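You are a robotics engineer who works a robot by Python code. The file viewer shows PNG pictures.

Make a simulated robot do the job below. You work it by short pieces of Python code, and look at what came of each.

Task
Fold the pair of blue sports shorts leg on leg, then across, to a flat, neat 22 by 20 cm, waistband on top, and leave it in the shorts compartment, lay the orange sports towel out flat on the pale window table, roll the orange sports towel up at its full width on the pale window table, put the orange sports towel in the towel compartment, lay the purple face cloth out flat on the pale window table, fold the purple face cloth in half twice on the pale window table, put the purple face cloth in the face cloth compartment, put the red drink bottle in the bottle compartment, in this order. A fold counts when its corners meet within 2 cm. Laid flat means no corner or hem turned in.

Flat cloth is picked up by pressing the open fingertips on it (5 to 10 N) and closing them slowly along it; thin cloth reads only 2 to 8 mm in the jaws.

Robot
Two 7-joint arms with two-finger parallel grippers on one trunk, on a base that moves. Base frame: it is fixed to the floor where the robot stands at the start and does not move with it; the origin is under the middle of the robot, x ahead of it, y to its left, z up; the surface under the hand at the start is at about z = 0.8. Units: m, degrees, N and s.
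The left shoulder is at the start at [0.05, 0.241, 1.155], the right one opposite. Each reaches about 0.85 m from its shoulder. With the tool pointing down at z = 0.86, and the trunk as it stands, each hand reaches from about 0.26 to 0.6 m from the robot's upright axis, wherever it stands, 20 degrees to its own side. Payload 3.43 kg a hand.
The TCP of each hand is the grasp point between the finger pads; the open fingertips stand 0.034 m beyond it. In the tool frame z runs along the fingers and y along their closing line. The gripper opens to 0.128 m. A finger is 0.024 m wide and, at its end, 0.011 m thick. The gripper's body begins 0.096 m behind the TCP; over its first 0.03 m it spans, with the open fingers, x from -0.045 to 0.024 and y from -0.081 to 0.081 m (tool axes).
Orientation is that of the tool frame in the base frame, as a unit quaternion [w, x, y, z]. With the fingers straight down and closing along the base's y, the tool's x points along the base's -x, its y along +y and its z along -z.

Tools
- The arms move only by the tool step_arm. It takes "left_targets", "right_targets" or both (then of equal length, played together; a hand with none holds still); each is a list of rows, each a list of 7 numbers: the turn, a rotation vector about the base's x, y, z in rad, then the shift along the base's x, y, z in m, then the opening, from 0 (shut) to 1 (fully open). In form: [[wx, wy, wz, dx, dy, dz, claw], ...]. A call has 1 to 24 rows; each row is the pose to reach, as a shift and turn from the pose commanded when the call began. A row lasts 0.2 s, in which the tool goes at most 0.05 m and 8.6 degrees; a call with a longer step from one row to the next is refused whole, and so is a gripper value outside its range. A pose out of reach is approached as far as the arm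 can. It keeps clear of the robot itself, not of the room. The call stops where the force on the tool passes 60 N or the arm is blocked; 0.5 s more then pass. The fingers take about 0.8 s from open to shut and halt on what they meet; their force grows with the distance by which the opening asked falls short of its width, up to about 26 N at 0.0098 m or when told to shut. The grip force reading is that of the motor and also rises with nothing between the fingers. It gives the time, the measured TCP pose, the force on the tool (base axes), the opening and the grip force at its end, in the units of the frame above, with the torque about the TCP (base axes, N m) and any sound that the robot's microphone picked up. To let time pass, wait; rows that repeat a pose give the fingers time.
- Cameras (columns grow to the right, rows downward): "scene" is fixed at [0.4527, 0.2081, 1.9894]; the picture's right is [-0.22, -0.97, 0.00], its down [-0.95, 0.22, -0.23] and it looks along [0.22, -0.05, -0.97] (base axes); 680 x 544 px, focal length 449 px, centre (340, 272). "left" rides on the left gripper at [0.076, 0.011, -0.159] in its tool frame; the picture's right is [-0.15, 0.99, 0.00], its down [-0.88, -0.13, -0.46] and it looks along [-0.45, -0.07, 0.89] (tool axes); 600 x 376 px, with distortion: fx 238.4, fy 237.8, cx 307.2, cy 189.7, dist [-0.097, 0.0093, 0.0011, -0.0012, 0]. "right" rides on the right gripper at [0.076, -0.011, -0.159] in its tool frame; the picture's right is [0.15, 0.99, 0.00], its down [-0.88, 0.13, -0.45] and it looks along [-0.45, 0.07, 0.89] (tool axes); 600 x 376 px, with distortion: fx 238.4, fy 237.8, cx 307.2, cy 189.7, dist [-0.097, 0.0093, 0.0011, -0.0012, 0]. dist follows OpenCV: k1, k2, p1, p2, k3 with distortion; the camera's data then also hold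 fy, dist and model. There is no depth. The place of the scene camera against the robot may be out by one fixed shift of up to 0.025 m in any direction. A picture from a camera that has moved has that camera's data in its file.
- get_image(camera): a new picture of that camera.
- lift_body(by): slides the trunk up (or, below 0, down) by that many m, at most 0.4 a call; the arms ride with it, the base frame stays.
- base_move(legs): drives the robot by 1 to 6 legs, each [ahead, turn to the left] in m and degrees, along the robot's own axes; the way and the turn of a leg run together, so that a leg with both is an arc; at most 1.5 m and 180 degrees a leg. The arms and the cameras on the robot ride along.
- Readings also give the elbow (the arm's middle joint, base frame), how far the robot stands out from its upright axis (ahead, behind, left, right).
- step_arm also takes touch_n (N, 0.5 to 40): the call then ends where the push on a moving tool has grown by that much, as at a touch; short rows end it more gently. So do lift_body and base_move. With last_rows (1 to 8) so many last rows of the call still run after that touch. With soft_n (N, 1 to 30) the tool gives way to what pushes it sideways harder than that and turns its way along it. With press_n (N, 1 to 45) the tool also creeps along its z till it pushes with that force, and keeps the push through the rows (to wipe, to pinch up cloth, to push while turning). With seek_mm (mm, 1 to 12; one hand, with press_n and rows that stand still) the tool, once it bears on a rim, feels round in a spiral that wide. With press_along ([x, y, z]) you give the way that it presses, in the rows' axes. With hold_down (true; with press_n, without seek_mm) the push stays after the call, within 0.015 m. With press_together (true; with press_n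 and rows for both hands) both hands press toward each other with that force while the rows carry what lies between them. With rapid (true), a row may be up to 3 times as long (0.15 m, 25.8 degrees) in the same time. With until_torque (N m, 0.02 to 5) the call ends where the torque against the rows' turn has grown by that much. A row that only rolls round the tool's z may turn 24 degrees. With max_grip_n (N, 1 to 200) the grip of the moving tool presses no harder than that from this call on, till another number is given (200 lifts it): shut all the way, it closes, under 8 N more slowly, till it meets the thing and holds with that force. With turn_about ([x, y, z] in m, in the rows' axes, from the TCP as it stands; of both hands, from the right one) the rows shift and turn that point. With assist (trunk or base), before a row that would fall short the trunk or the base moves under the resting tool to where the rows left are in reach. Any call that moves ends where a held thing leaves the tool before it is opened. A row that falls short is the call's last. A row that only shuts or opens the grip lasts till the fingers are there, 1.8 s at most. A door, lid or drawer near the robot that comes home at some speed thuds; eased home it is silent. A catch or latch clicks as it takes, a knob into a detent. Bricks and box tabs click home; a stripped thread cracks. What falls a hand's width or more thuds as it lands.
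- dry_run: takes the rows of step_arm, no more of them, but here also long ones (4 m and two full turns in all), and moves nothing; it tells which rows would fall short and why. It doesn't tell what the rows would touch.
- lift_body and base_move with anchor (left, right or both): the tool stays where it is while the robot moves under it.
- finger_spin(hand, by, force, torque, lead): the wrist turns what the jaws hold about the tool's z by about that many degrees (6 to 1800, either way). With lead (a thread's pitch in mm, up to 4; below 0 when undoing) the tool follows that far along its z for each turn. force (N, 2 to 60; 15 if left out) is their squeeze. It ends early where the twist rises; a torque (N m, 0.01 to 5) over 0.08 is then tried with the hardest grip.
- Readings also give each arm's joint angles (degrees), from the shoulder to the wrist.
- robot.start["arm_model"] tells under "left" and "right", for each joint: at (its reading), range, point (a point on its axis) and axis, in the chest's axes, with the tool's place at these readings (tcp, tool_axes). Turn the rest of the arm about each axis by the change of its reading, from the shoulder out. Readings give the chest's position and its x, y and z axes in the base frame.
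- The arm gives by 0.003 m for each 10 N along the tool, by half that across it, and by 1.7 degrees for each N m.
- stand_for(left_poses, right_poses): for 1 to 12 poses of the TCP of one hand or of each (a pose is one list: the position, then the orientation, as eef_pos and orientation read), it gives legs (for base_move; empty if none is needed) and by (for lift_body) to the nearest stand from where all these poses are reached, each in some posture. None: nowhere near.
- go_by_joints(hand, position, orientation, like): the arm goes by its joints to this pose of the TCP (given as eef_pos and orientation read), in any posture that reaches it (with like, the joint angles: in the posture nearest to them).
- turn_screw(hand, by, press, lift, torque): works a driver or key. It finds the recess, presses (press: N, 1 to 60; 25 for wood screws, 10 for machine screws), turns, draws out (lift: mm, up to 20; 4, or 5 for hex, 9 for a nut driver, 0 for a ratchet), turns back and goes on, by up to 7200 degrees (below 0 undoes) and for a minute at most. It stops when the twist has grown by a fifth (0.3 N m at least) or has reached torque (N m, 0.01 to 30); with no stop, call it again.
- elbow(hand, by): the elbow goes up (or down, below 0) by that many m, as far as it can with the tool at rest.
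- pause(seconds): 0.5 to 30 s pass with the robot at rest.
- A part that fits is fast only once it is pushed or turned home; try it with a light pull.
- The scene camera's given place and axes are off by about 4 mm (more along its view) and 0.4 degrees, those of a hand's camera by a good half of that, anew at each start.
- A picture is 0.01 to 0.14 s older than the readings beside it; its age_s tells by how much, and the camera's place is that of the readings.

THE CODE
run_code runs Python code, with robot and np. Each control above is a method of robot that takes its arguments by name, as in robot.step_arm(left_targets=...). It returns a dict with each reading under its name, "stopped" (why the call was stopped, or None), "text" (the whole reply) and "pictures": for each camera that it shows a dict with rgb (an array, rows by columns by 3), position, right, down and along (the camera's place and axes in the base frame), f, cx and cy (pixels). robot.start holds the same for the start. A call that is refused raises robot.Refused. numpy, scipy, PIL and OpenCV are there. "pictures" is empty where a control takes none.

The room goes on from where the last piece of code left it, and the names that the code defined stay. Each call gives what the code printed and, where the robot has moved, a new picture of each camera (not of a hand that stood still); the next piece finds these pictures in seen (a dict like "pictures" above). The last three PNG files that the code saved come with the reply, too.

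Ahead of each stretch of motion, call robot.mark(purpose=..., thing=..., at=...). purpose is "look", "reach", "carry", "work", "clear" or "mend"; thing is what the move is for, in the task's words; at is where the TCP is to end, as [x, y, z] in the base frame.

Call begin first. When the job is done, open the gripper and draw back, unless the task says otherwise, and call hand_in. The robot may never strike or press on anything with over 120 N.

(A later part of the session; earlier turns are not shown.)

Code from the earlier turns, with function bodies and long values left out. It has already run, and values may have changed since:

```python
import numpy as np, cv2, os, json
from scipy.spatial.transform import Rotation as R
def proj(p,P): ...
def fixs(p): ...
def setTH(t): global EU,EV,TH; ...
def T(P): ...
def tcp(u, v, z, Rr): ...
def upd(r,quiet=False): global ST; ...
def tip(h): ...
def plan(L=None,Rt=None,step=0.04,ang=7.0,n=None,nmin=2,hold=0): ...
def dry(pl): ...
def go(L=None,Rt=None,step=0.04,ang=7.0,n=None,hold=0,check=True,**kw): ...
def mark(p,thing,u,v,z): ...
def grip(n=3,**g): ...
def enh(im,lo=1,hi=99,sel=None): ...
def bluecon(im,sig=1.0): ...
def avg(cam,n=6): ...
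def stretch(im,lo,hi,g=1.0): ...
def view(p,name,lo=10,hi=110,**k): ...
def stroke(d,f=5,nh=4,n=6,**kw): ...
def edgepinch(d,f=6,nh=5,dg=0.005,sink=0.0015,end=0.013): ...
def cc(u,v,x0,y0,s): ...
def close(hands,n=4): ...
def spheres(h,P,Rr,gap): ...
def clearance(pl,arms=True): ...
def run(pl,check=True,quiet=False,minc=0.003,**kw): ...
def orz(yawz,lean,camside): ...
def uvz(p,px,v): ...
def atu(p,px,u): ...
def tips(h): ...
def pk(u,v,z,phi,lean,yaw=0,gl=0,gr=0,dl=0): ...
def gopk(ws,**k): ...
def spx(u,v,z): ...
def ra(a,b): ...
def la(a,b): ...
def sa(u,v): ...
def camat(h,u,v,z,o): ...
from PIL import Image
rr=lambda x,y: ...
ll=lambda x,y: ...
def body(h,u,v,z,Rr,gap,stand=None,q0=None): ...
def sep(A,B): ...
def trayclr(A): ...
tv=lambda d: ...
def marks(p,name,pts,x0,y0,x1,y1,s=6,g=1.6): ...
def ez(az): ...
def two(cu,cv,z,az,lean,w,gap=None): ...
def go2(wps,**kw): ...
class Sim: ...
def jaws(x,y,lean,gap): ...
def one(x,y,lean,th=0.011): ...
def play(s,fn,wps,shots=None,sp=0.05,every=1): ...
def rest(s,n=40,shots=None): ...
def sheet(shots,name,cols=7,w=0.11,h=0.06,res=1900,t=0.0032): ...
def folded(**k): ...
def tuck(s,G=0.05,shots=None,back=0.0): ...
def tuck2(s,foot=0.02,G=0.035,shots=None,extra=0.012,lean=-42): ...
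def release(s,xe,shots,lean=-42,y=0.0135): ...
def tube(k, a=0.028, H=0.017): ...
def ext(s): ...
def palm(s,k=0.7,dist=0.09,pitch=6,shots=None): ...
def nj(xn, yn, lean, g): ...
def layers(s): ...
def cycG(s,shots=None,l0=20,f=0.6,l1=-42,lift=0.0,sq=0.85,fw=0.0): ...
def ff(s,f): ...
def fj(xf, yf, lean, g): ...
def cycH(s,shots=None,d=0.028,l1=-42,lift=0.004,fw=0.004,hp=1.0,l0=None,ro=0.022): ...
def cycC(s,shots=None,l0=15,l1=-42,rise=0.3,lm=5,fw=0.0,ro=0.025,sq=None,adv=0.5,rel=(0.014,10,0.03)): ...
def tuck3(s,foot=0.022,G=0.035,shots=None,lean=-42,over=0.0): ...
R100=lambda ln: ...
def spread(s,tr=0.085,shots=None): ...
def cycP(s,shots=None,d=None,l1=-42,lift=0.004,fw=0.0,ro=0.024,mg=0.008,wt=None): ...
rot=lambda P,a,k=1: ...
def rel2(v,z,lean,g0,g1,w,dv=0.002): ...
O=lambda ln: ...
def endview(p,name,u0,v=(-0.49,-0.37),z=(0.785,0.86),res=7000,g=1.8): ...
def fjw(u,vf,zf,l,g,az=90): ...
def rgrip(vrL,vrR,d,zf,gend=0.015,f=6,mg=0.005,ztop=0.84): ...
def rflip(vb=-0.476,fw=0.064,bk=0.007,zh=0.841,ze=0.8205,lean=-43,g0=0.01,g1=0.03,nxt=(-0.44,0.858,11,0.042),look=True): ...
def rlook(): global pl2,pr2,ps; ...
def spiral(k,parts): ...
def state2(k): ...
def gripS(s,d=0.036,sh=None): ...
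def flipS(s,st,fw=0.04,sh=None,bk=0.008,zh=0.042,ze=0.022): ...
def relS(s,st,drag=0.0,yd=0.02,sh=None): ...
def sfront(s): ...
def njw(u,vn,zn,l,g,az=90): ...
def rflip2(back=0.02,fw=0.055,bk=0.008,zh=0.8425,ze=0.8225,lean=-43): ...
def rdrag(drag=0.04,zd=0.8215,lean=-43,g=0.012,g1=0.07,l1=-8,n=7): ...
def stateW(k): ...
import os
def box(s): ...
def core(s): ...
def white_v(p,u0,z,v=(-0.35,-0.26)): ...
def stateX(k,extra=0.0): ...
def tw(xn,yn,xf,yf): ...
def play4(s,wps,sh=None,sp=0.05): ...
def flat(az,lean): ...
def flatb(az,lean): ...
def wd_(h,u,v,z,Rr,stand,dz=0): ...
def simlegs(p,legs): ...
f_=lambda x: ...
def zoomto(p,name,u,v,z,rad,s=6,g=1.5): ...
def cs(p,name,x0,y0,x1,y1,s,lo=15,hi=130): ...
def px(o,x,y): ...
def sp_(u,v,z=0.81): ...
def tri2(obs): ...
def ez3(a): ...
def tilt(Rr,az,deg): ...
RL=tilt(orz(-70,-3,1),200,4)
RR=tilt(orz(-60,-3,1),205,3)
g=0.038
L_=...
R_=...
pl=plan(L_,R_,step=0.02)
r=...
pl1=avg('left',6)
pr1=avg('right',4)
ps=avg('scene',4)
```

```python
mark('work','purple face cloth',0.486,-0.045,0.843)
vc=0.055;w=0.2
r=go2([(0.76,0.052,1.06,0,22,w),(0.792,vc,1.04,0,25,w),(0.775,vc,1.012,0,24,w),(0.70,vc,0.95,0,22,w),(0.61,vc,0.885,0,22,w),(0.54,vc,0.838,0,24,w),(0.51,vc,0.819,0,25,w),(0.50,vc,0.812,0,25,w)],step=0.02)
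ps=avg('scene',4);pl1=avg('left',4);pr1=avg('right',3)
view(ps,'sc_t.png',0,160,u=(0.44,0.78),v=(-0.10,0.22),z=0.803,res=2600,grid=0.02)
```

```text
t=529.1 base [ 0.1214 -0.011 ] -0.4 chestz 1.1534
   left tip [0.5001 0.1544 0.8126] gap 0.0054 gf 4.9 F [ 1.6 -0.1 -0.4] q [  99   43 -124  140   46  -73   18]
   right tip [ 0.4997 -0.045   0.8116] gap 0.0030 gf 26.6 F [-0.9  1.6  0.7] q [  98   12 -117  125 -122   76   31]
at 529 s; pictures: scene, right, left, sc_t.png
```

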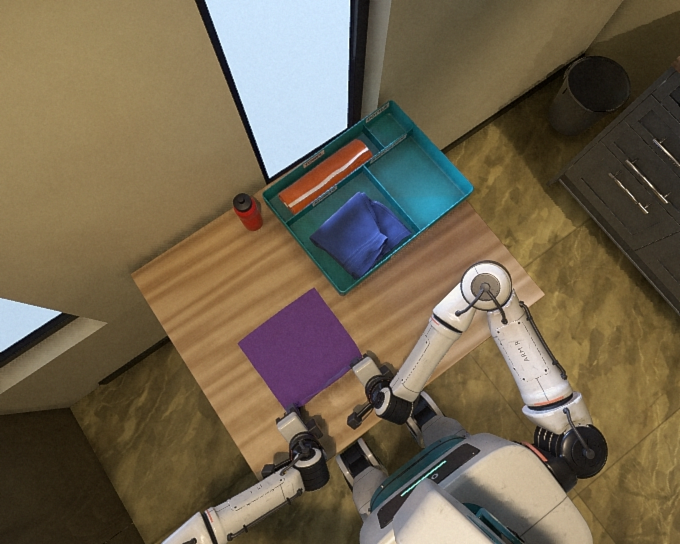

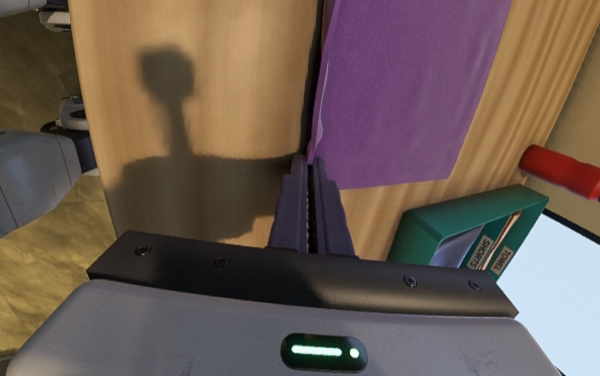

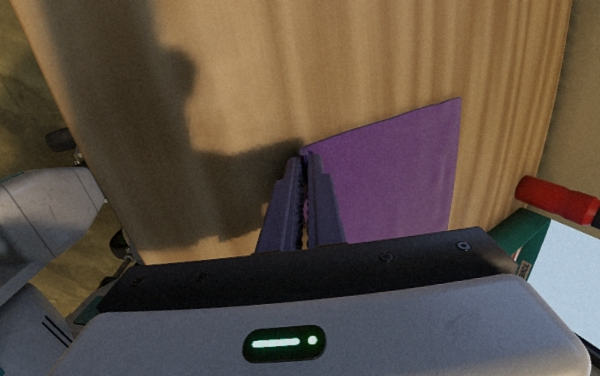

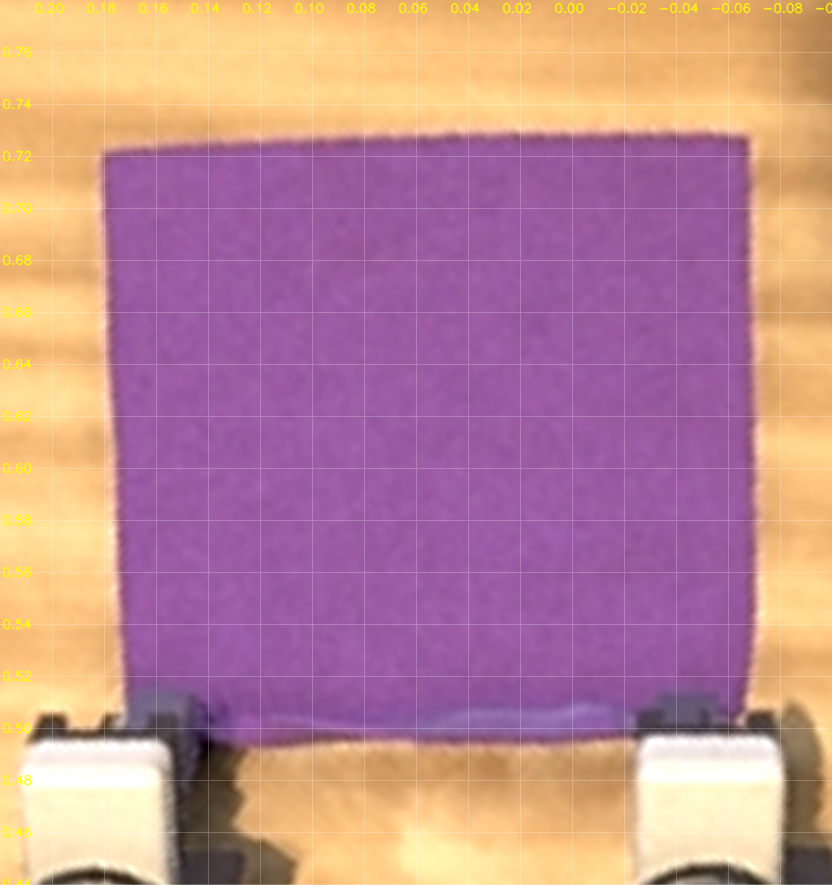

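```python
def nfw(un,v,zn,l,g,az=0):
    """pose by the near finger's inner tip corner; un along the azimuth's axis u (az=0)"""
    return (un+g/2*np.cos(np.radians(l)),v,zn+g/2*np.sin(np.radians(l)),orz(az,l,1),g)
mark('clear','purple face cloth',0.47,-0.045,0.90)
S=[(0.498,0.811,25,0.005,0.016),(0.498,0.811,25,0.014,0.026),(0.497,0.811,24.5,0.024,0.026),(0.490,0.811,21,0.026,0.026),(0.480,0.811,16,0.026,0.026),(0.468,0.811,11,0.026,0.026),(0.456,0.812,7,0.026,0.026),(0.446,0.816,4,0.026,0.026),(0.442,0.83,2,0.026,0.026),(0.446,0.85,1,0.026,0.032),(0.458,0.868,0,0.032,0.038),(0.48,0.88,0,0.038,0.038),(0.505,0.885,0,0.038,0.038)]
pl={}
for h,v in(('left',0.155),('right',-0.045)):
    pl[h]=[(lambda x:(tcp(*x[:4]),x[3],s_[4]/0.128))(nfw(s_[0],v,s_[1],s_[2],s_[3])) for s_ in S]
r=run(pl)
ps=avg('scene',8);pl1=avg('left',8);pr1=avg('right',4)
view(ps,'sc_t.png',0,160,u=(0.44,0.78),v=(-0.10,0.22),z=0.803,res=2600,grid=0.02)
```

```text
t=532.2 base [ 0.1214 -0.011 ] -0.4 chestz 1.1531
   left tip [0.5239 0.1557 0.8854] gap 0.0384 gf 0.0 F [-0.7  0.8 -0.2] q [ 109   41 -112  114  100  -76  -21]
   right tip [ 0.5238 -0.0444  0.8855] gap 0.0381 gf 0.0 F [-0.9 -0.1 -0.2] q [ 102   19 -103  103  -80   78   -8]
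at 532 s; pictures: scene, right, left, sc_t.png
```

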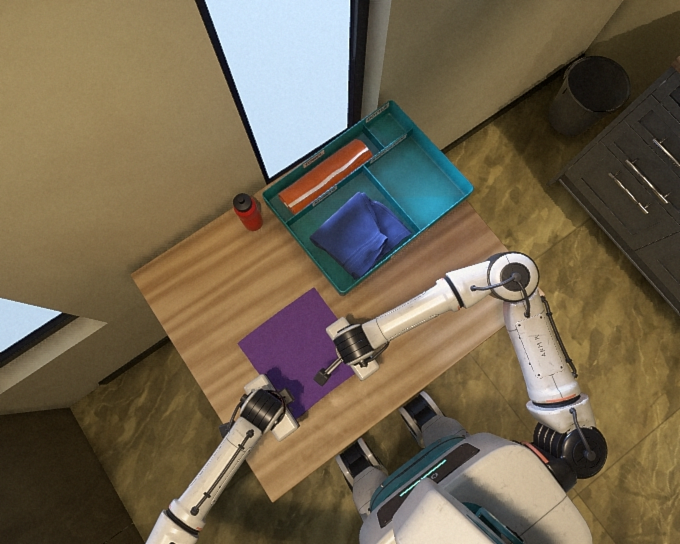

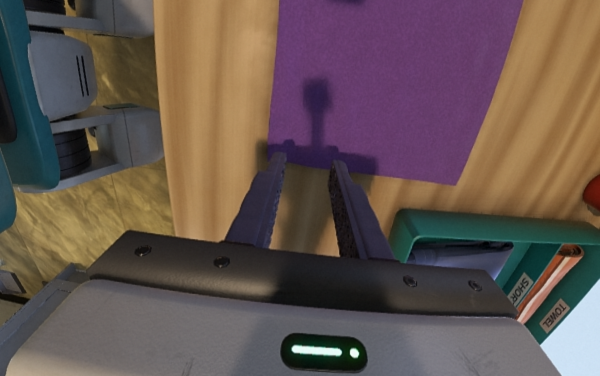

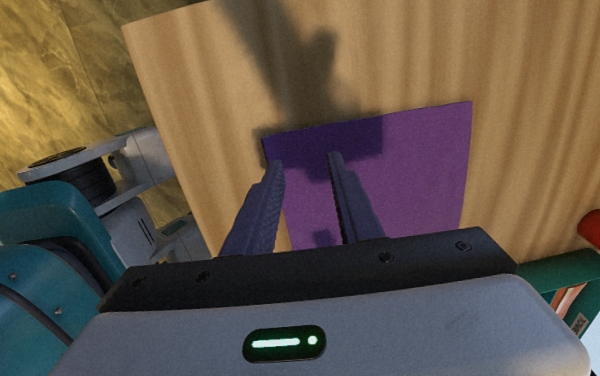

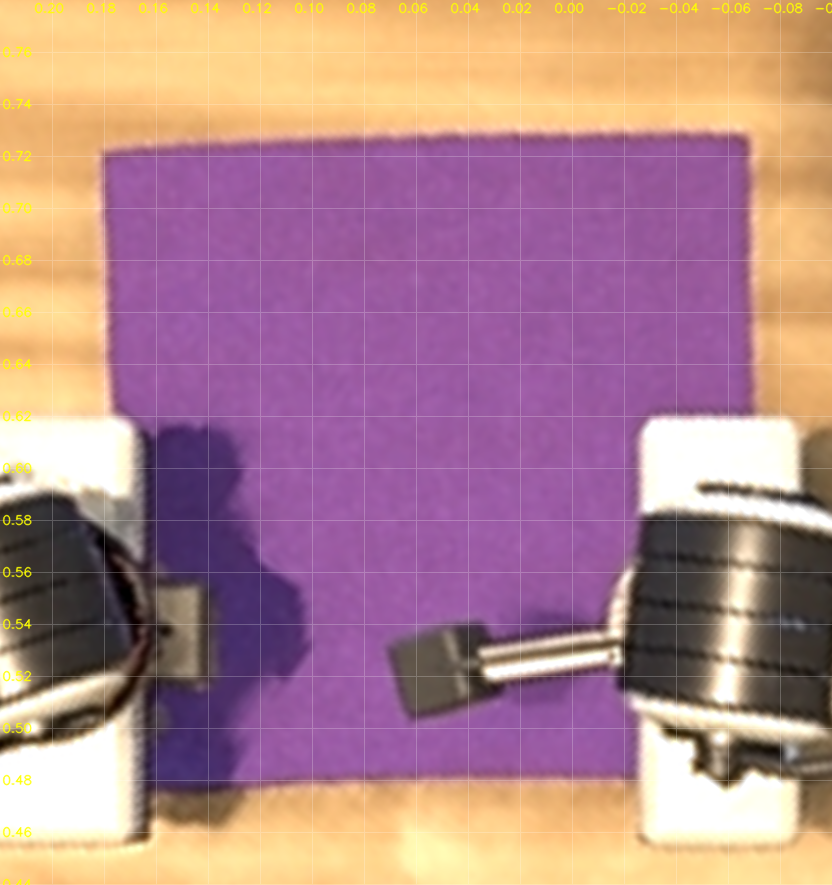

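```python
def pmask(p,u,v,z,res=4000):
    us=np.arange(u[1],u[0],-1/res);vs=np.arange(v[1],v[0],-1/res);UU,VV=np.meshgrid(us,vs,indexing='ij')
    P=UU[...,None]*EU+VV[...,None]*EV+np.array([0,0,z]);m=proj(fixs(p),P).astype(np.float32)
    im=cv2.remap(np.ascontiguousarray(p['rgb']),m[...,0],m[...,1],cv2.INTER_LINEAR).astype(float)+2
    return im,us,vs
def corners3(pics,cs_,z,rad=0.03,res=6000,name='sc_t.png',hi=150):
    rows=[]
    for p in pics:
        row_=[]
        for (u,v) in cs_:
            view(p,'t.png',0,hi,u=(u-rad,u+rad),v=(v-rad,v+rad),z=z,res=res,grid=0.01);row_.append(np.array(Image.open('t.png').convert('RGB'))[:int(2*rad*res)-1,:int(2*rad*res)-1])
        rows.append(np.hstack(row_))
    Image.fromarray(np.vstack(rows)).save(name)
corners3([ps,pl1,pr1],[(0.72,0.18),(0.73,-0.07),(0.48,0.17),(0.48,-0.07)],0.803)
```

```text
at 532 s; pictures: t.png, sc_t.png
```

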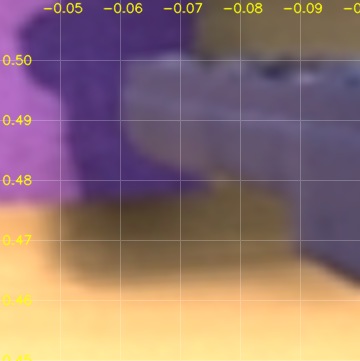

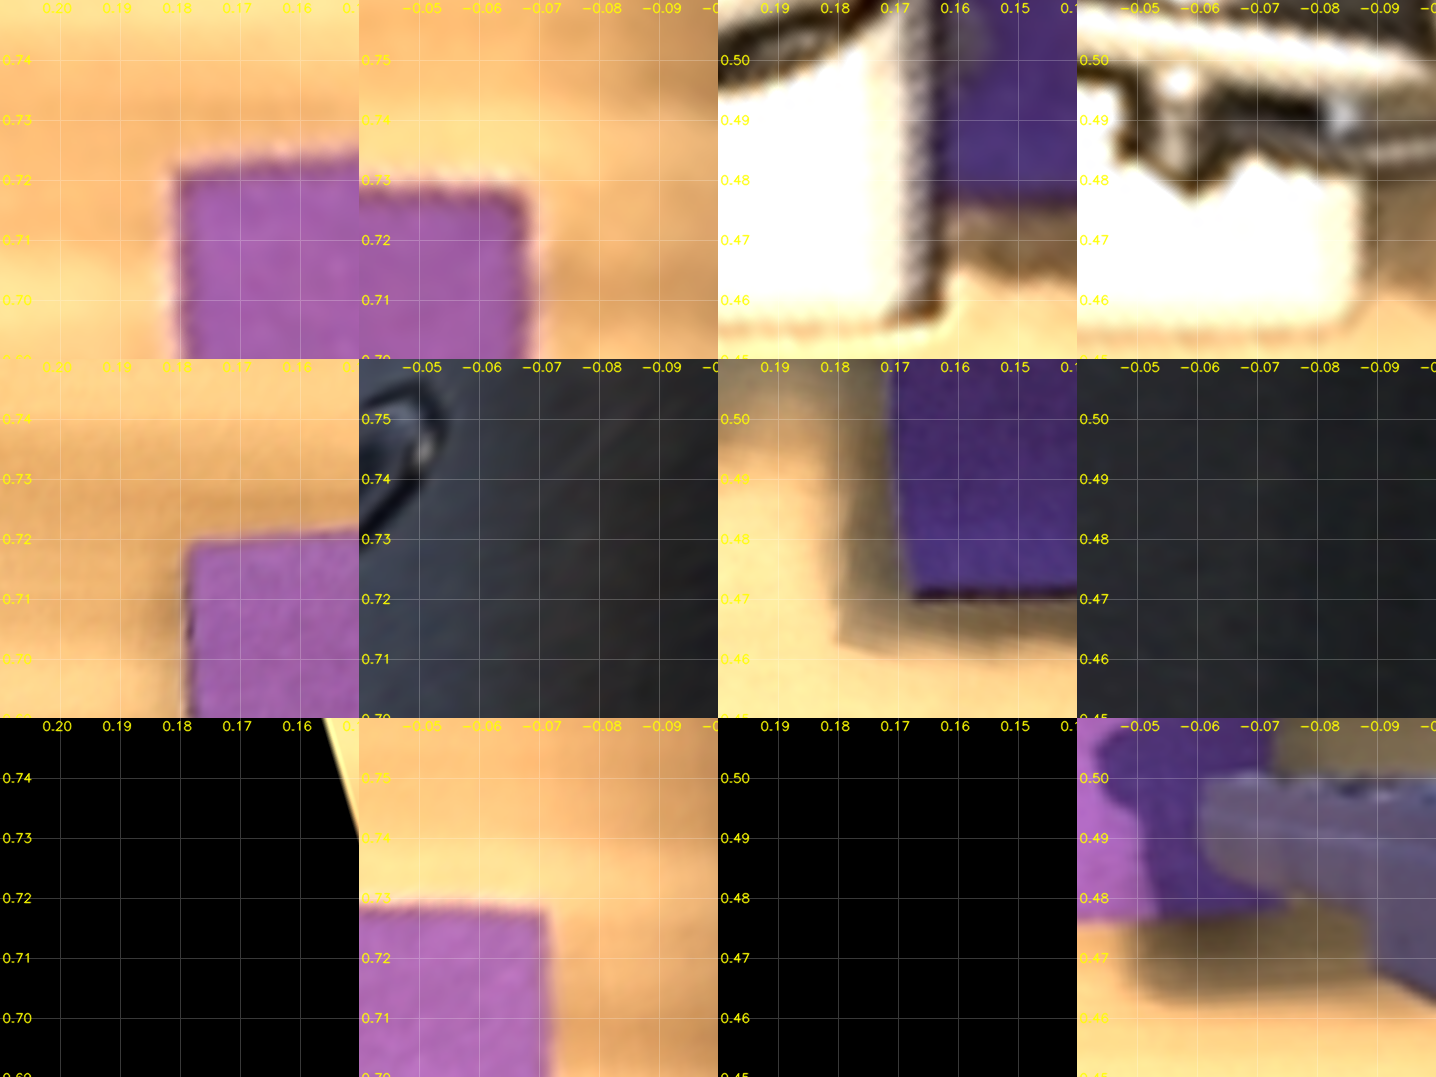

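```python
g=0.038;RL=orz(2,-3,1);RR=orz(0,-2,1)
L_=[(0.63,0.158,0.875,orz(1,-1,1),g),(0.698,0.160,0.845,RL,g),(0.7075,0.1605,0.825,RL,g),(0.7080,0.1605,0.8065,RL,g)]
R_=[(0.635,-0.049,0.875,orz(0,-1,1),g),(0.705,-0.052,0.845,RR,g),(0.7145,-0.052,0.825,RR,g),(0.715,-0.052,0.8065,RR,g)]
pl=plan(L_,R_,step=0.02);print(clearance(pl),dry(pl))
mark('reach','purple face cloth',0.715,-0.052,0.84)
upd(robot.pause(seconds=1.0),quiet=True)
r=run(pl)
if r is not None:
    r=edgepinch({'left':(-1,0),'right':(-1,0)},f=7,nh=4)
    ps=avg('scene',3);pl1=avg('left',4);pr1=avg('right',3)
    cs(pl1,'l.png',200,100,400,260,5,5,120);cs(pr1,'r.png',200,50,400,250,5,5,140)
```

```text
(0.04, 0, (25, 28)) every row is in reach
t=536.0 base [ 0.1214 -0.011 ] -0.4 chestz 1.1526
   left tip [0.7076 0.1603 0.8062] gap 0.0384 gf 0.2 F [0.5 0.7 0.9] q [  91   18 -110   53  105  -77  -54]
   right tip [ 0.7156 -0.0519  0.8056] gap 0.0381 gf 0.1 F [-0.2  0.9  0.8] q [  86   -4 -104   33  -80   81  -54]
t=538.8 base [ 0.1214 -0.011 ] -0.4 chestz 1.1525
   left tip [0.6949 0.1594 0.8029] gap 0.0066 gf 7.2 F [3.  1.  8.1] q [  91   20 -110   60  103  -76  -50]
   right tip [ 0.7013 -0.0517  0.8029] gap 0.0042 gf 26.5 F [ 1.2 -0.3  6.5] q [  87    0 -104   42  -80   79  -48]
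at 539 s; pictures: scene, right, left, l.png, r.png
```

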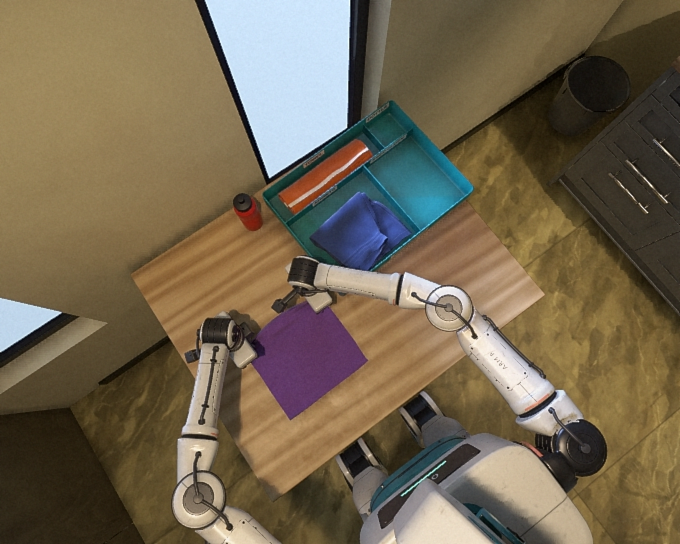

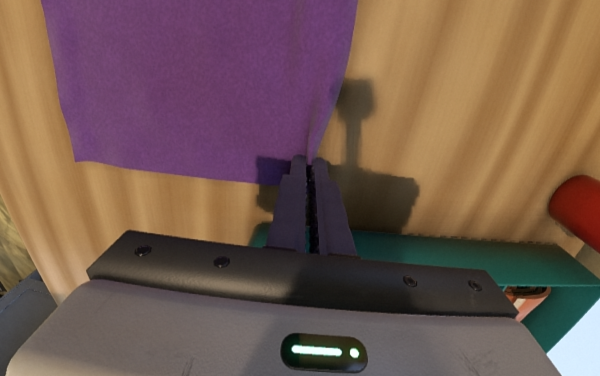

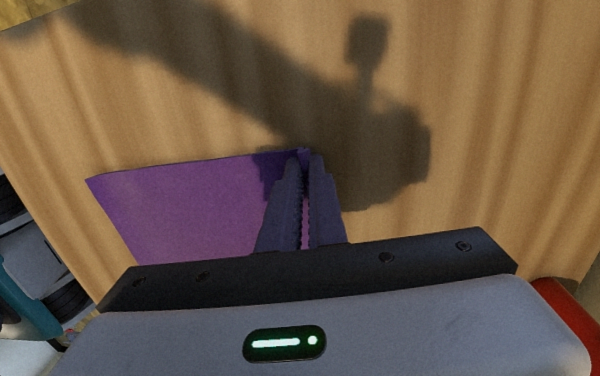

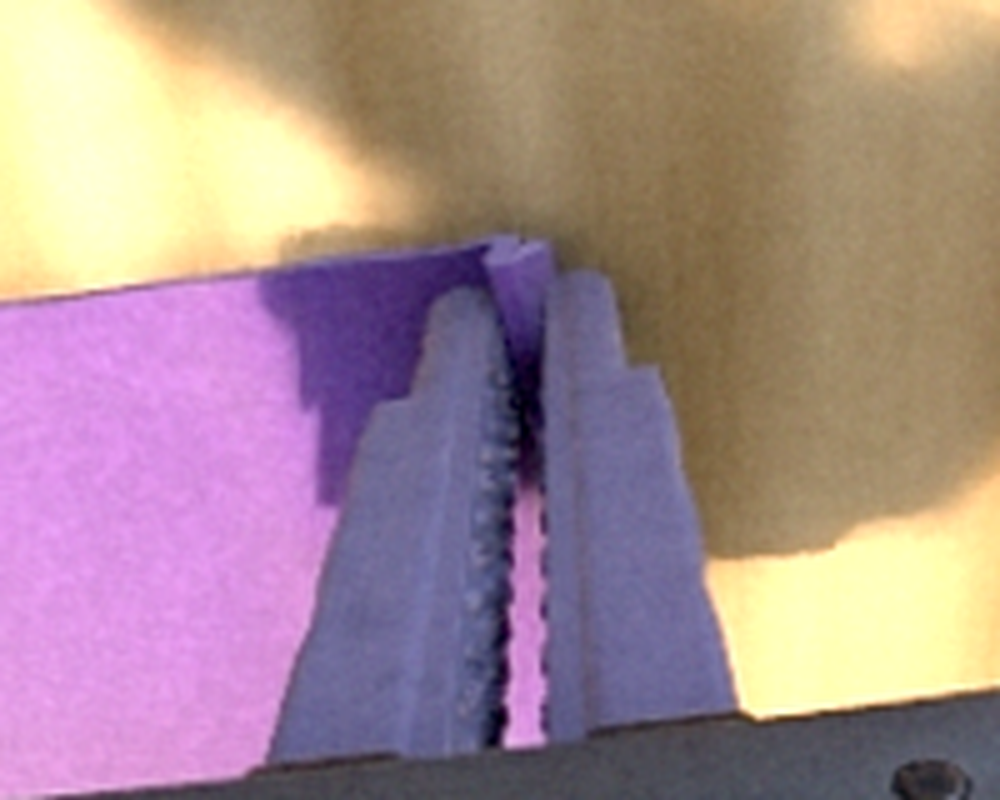

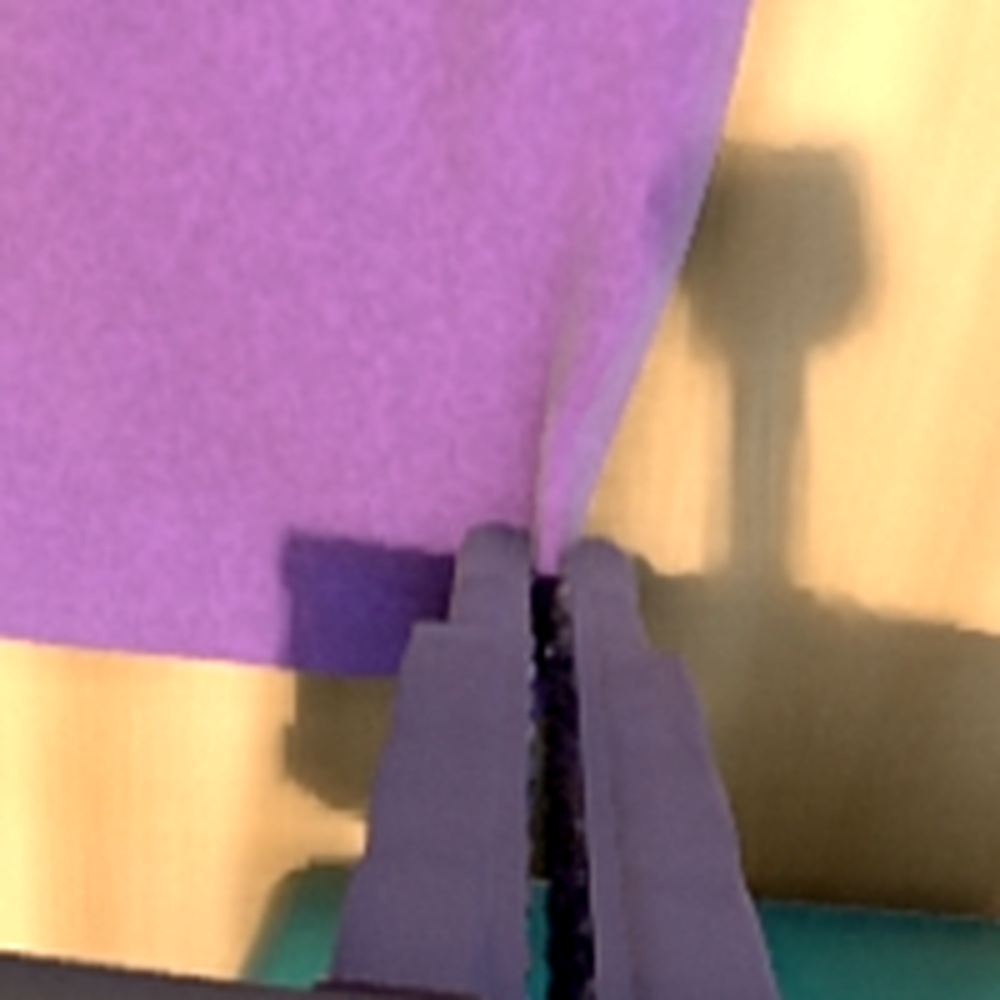

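```python
ps=avg('scene',5)
corners3([ps],[(0.48,0.17),(0.48,-0.07)],0.803,name='a.png')
mark('work','purple face cloth',0.487,-0.057,0.846)
ends={'left':(0.4975,0.151),'right':(0.503,-0.0575)};Wp={}
for h in ends:
    t_=tip(h);u1_,v1_=ends[h];wp=[]
    for a,l in((18,-1),(45,3),(70,8),(90,12),(112,16),(135,20),(158,23),(180,24)):
        s=(1-np.cos(np.radians(a)))/2;z=0.803+0.088*np.sin(np.radians(a))**1.2+0.0145*s
        wp.append((t_[0]+(u1_-t_[0])*s,t_[1]+(v1_-t_[1])*s,z+0.002,orz(0,l,1),None))
    Wp[h]=wp
r=go(Wp['left'],Wp['right'],step=0.016)
ps=avg('scene',4);pl1=avg('left',4);pr1=avg('right',3)
view(ps,'sc_t.png',0,160,u=(0.44,0.66),v=(-0.10,0.22),z=0.806,res=3000,grid=0.02)
```

```text
t=543.0 base [ 0.1214 -0.011 ] -0.4 chestz 1.1528
   left tip [0.4946 0.1514 0.8156] gap 0.0057 gf 4.8 F [1.  0.3 1. ] q [ 100   42 -123  139   50  -73   16]
   right tip [ 0.5015 -0.0576  0.8156] gap 0.0042 gf 26.4 F [-1.9  2.4  4.3] q [  98   16 -116  127 -121   76   28]
at 543 s; pictures: scene, right, left, t.png, a.png, sc_t.png
```

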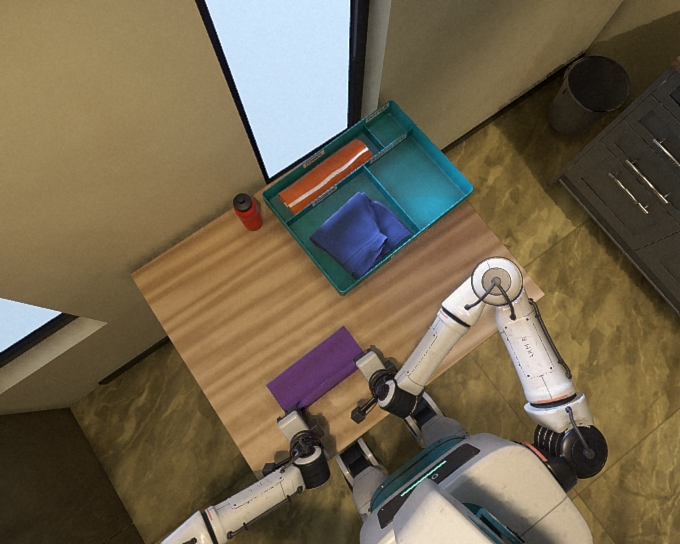

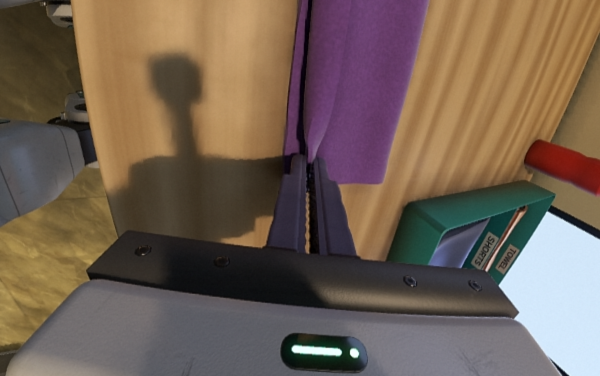

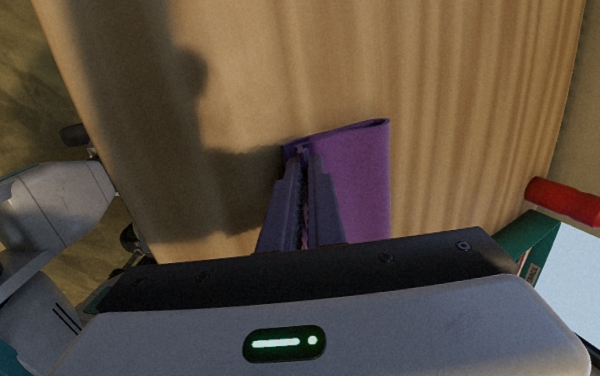

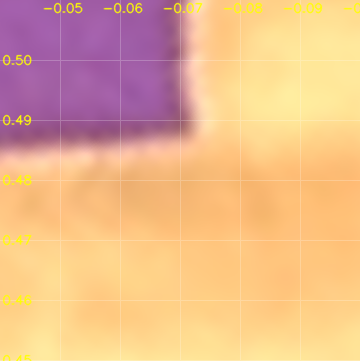

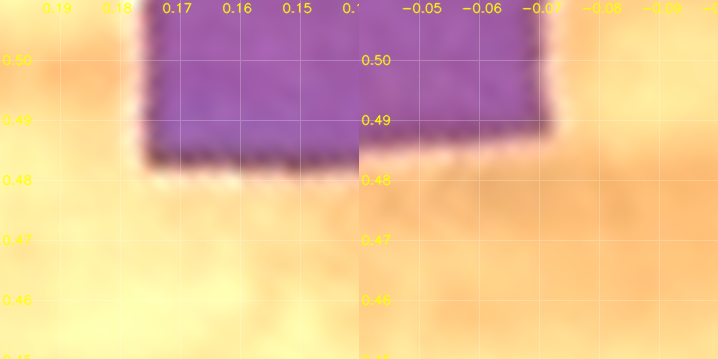

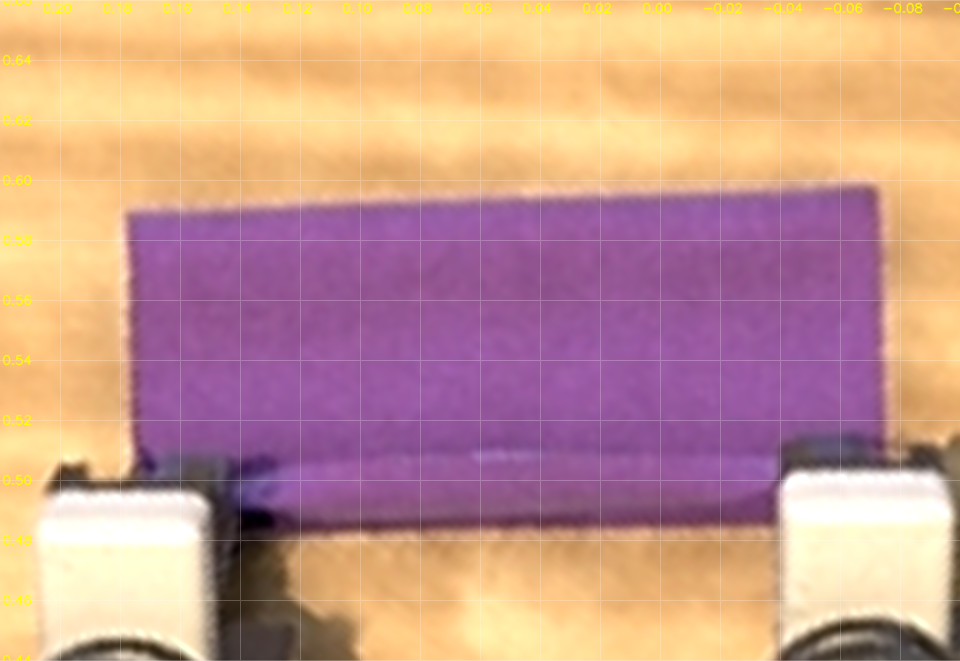

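```python
pl1=avg('left',12);pr1=avg('right',6)
view(pl1,'a.png',0,110,u=(0.45,0.62),v=(0.10,0.20),z=0.803,res=5000,grid=0.01)
view(pr1,'b.png',0,140,u=(0.45,0.62),v=(-0.09,0.06),z=0.803,res=5000,grid=0.01)
Image.fromarray(np.hstack([np.array(Image.open(n)) for n in('a.png','b.png')])).save('sc_t.png')
cs(pl1,'l.png',270,105,400,185,10,3,100)
print(T(pl1['position']),T(pr1['position']))
```

```text
[0.4294 0.2273 0.9975] [0.4129 0.0188 0.9881]
at 543 s; pictures: b.png, sc_t.png, l.png
```

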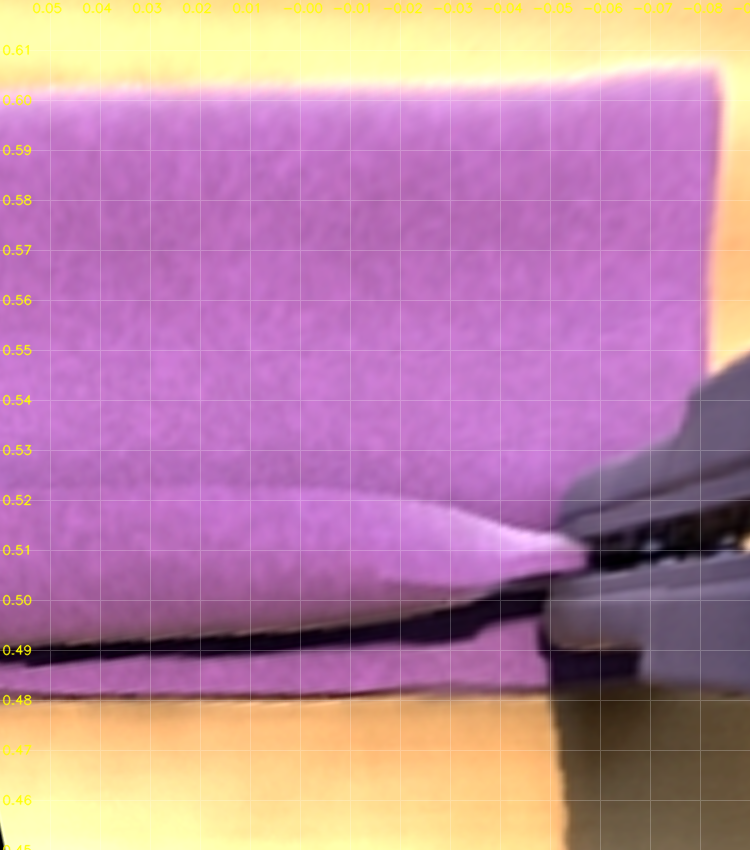

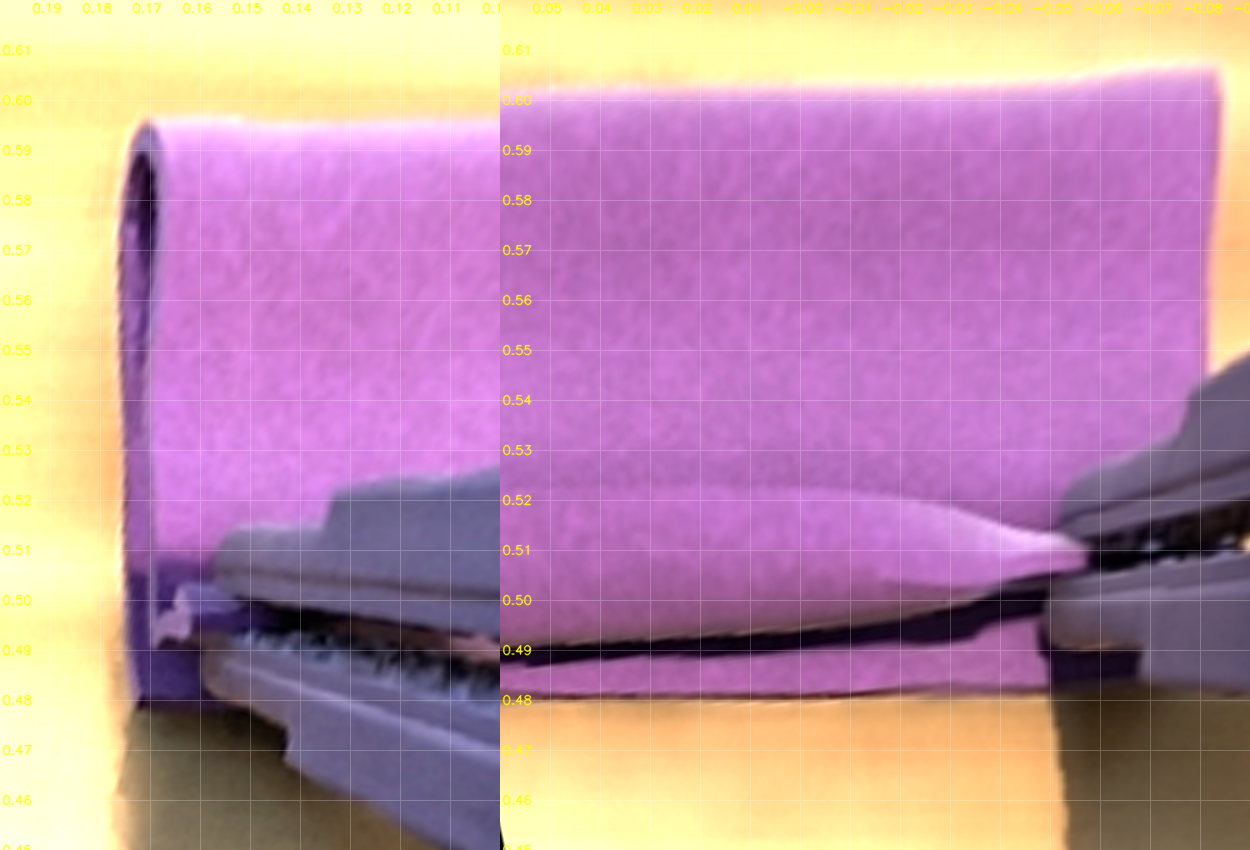

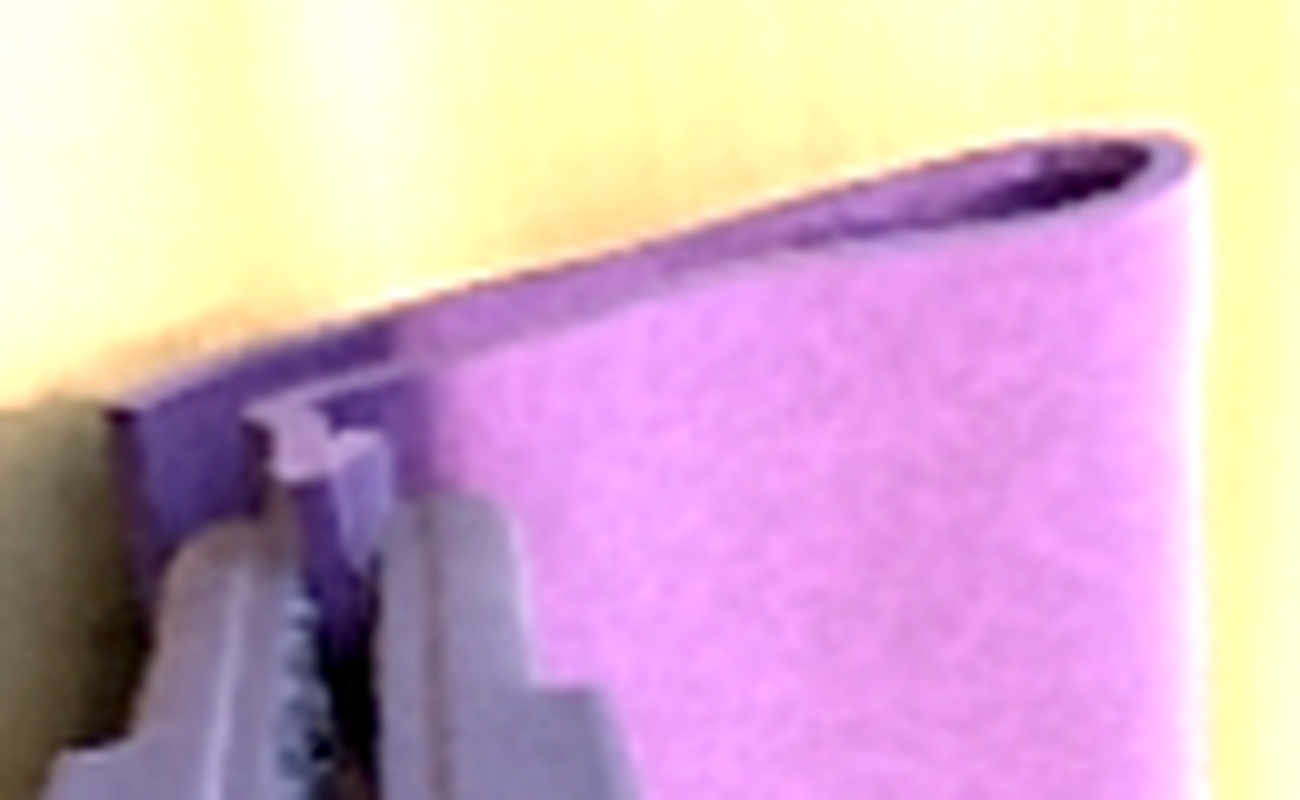

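```python
Wp={}
for h,d in(('left',0.021),('right',0.013)):
    t_=tip(h);u0,v0=t_[0],t_[1]+0.003
    Wp[h]=[(u0+0.022,v0-0.002,0.842,orz(0,22,1),None),(u0+d+0.024,v0,0.861,orz(0,20,1),None),(u0+d+0.016,v0,0.840,orz(0,24,1),None),(u0+d+0.005,v0,0.822,orz(0,28,1),None),(u0+d,v0,0.8155,orz(0,28,1),None)]
r=go(Wp['left'],Wp['right'],step=0.013)
ps=avg('scene',5);pl1=avg('left',8);pr1=avg('right',4)
view(ps,'sc_t.png',0,160,u=(0.44,0.66),v=(-0.10,0.22),z=0.81,res=3000,grid=0.02)
view(pl1,'a.png',0,110,u=(0.45,0.62),v=(0.10,0.20),z=0.803,res=5000,grid=0.01)
view(pr1,'b.png',0,140,u=(0.45,0.62),v=(-0.09,0.06),z=0.803,res=5000,grid=0.01)
Image.fromarray(np.hstack([np.array(Image.open(n)) for n in('a.png','b.png')])).save('l.png')
```

```text
t=545.4 base [ 0.1215 -0.011 ] -0.4 chestz 1.1547
   left tip [0.5166 0.1545 0.8159] gap 0.0057 gf 5.0 F [3.2 0.4 0.7] q [  98   42 -124  138   43  -73   19]
   right tip [ 0.5144 -0.0547  0.8149] gap 0.0042 gf 25.8 F [-0.4  1.3  0.3] q [  98   14 -118  126 -126   77   31]
at 545 s; pictures: scene, right, left, a.png, b.png, l.png
```

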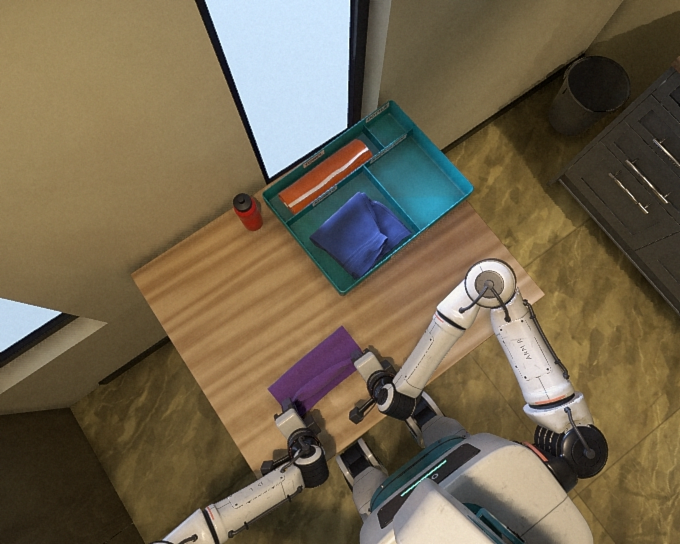

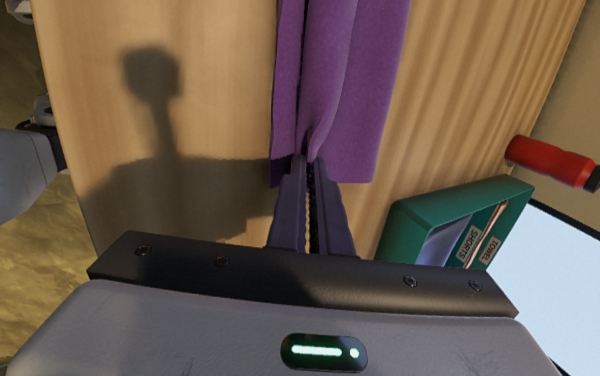

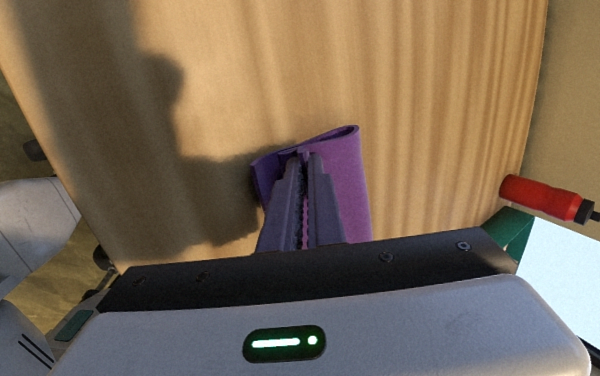

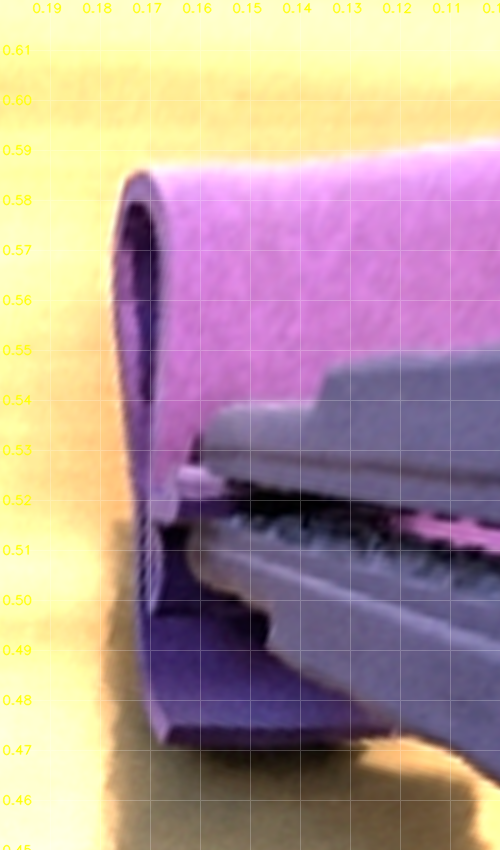

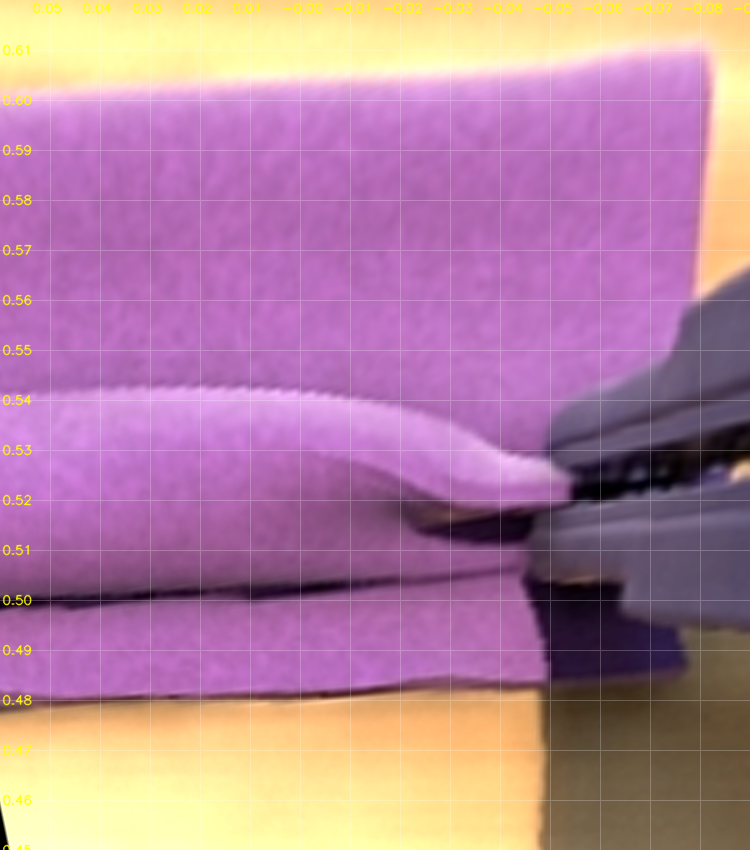

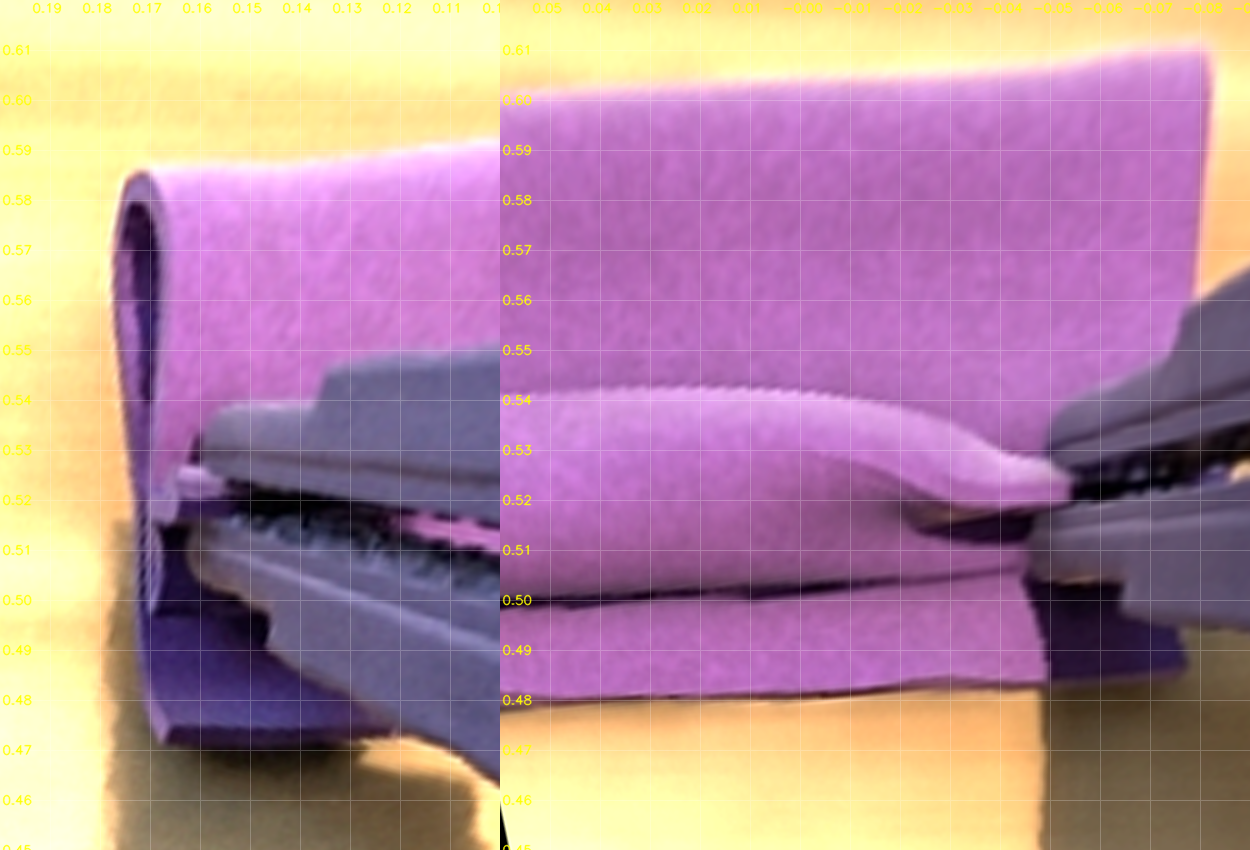

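```python
mark('mend','purple face cloth',0.615,-0.054,0.915)
Wp={}
for h,v0,du in(('left',0.1555,-0.003),('right',-0.054,0.003)):
    Wp[h]=[(0.527+du,v0,0.846,orz(0,24,1),None),(0.558+du,v0,0.875,orz(0,18,1),None),(0.60+du,v0,0.889,orz(0,10,1),None),(0.628+du,v0,0.881,orz(0,6,1),None)]
r=go(Wp['left'],Wp['right'],step=0.016)
ps=avg('scene',5);pl1=avg('left',8);pr1=avg('right',4)
view(ps,'sc_t.png',0,160,u=(0.44,0.66),v=(-0.10,0.22),z=0.803,res=3000,grid=0.02)
cs(pl1,'l.png',170,105,370,225,6,3,100)
view(pl1,'a.png',0,110,u=(0.45,0.65),v=(0.10,0.20),z=0.803,res=4000,grid=0.01)
view(pr1,'b.png',0,140,u=(0.45,0.65),v=(-0.09,0.06),z=0.803,res=4000,grid=0.01)
Image.fromarray(np.hstack([np.array(Image.open(n)) for n in('a.png','b.png')])).save('a.png');os.remove('b.png')
```

```text
t=548.1 base [ 0.1214 -0.011 ] -0.4 chestz 1.1531
   left tip [0.625  0.1557 0.8797] gap 0.0057 gf 4.8 F [-0.2  0.7  0. ] q [ 106   35 -113   97   97  -72  -30]
   right tip [ 0.6312 -0.0538  0.881 ] gap 0.0042 gf 25.9 F [0.  0.3 0.2] q [ 101   16 -106   85  -84   76  -22]
at 548 s; pictures: scene, right, left, sc_t.png, l.png, a.png
```

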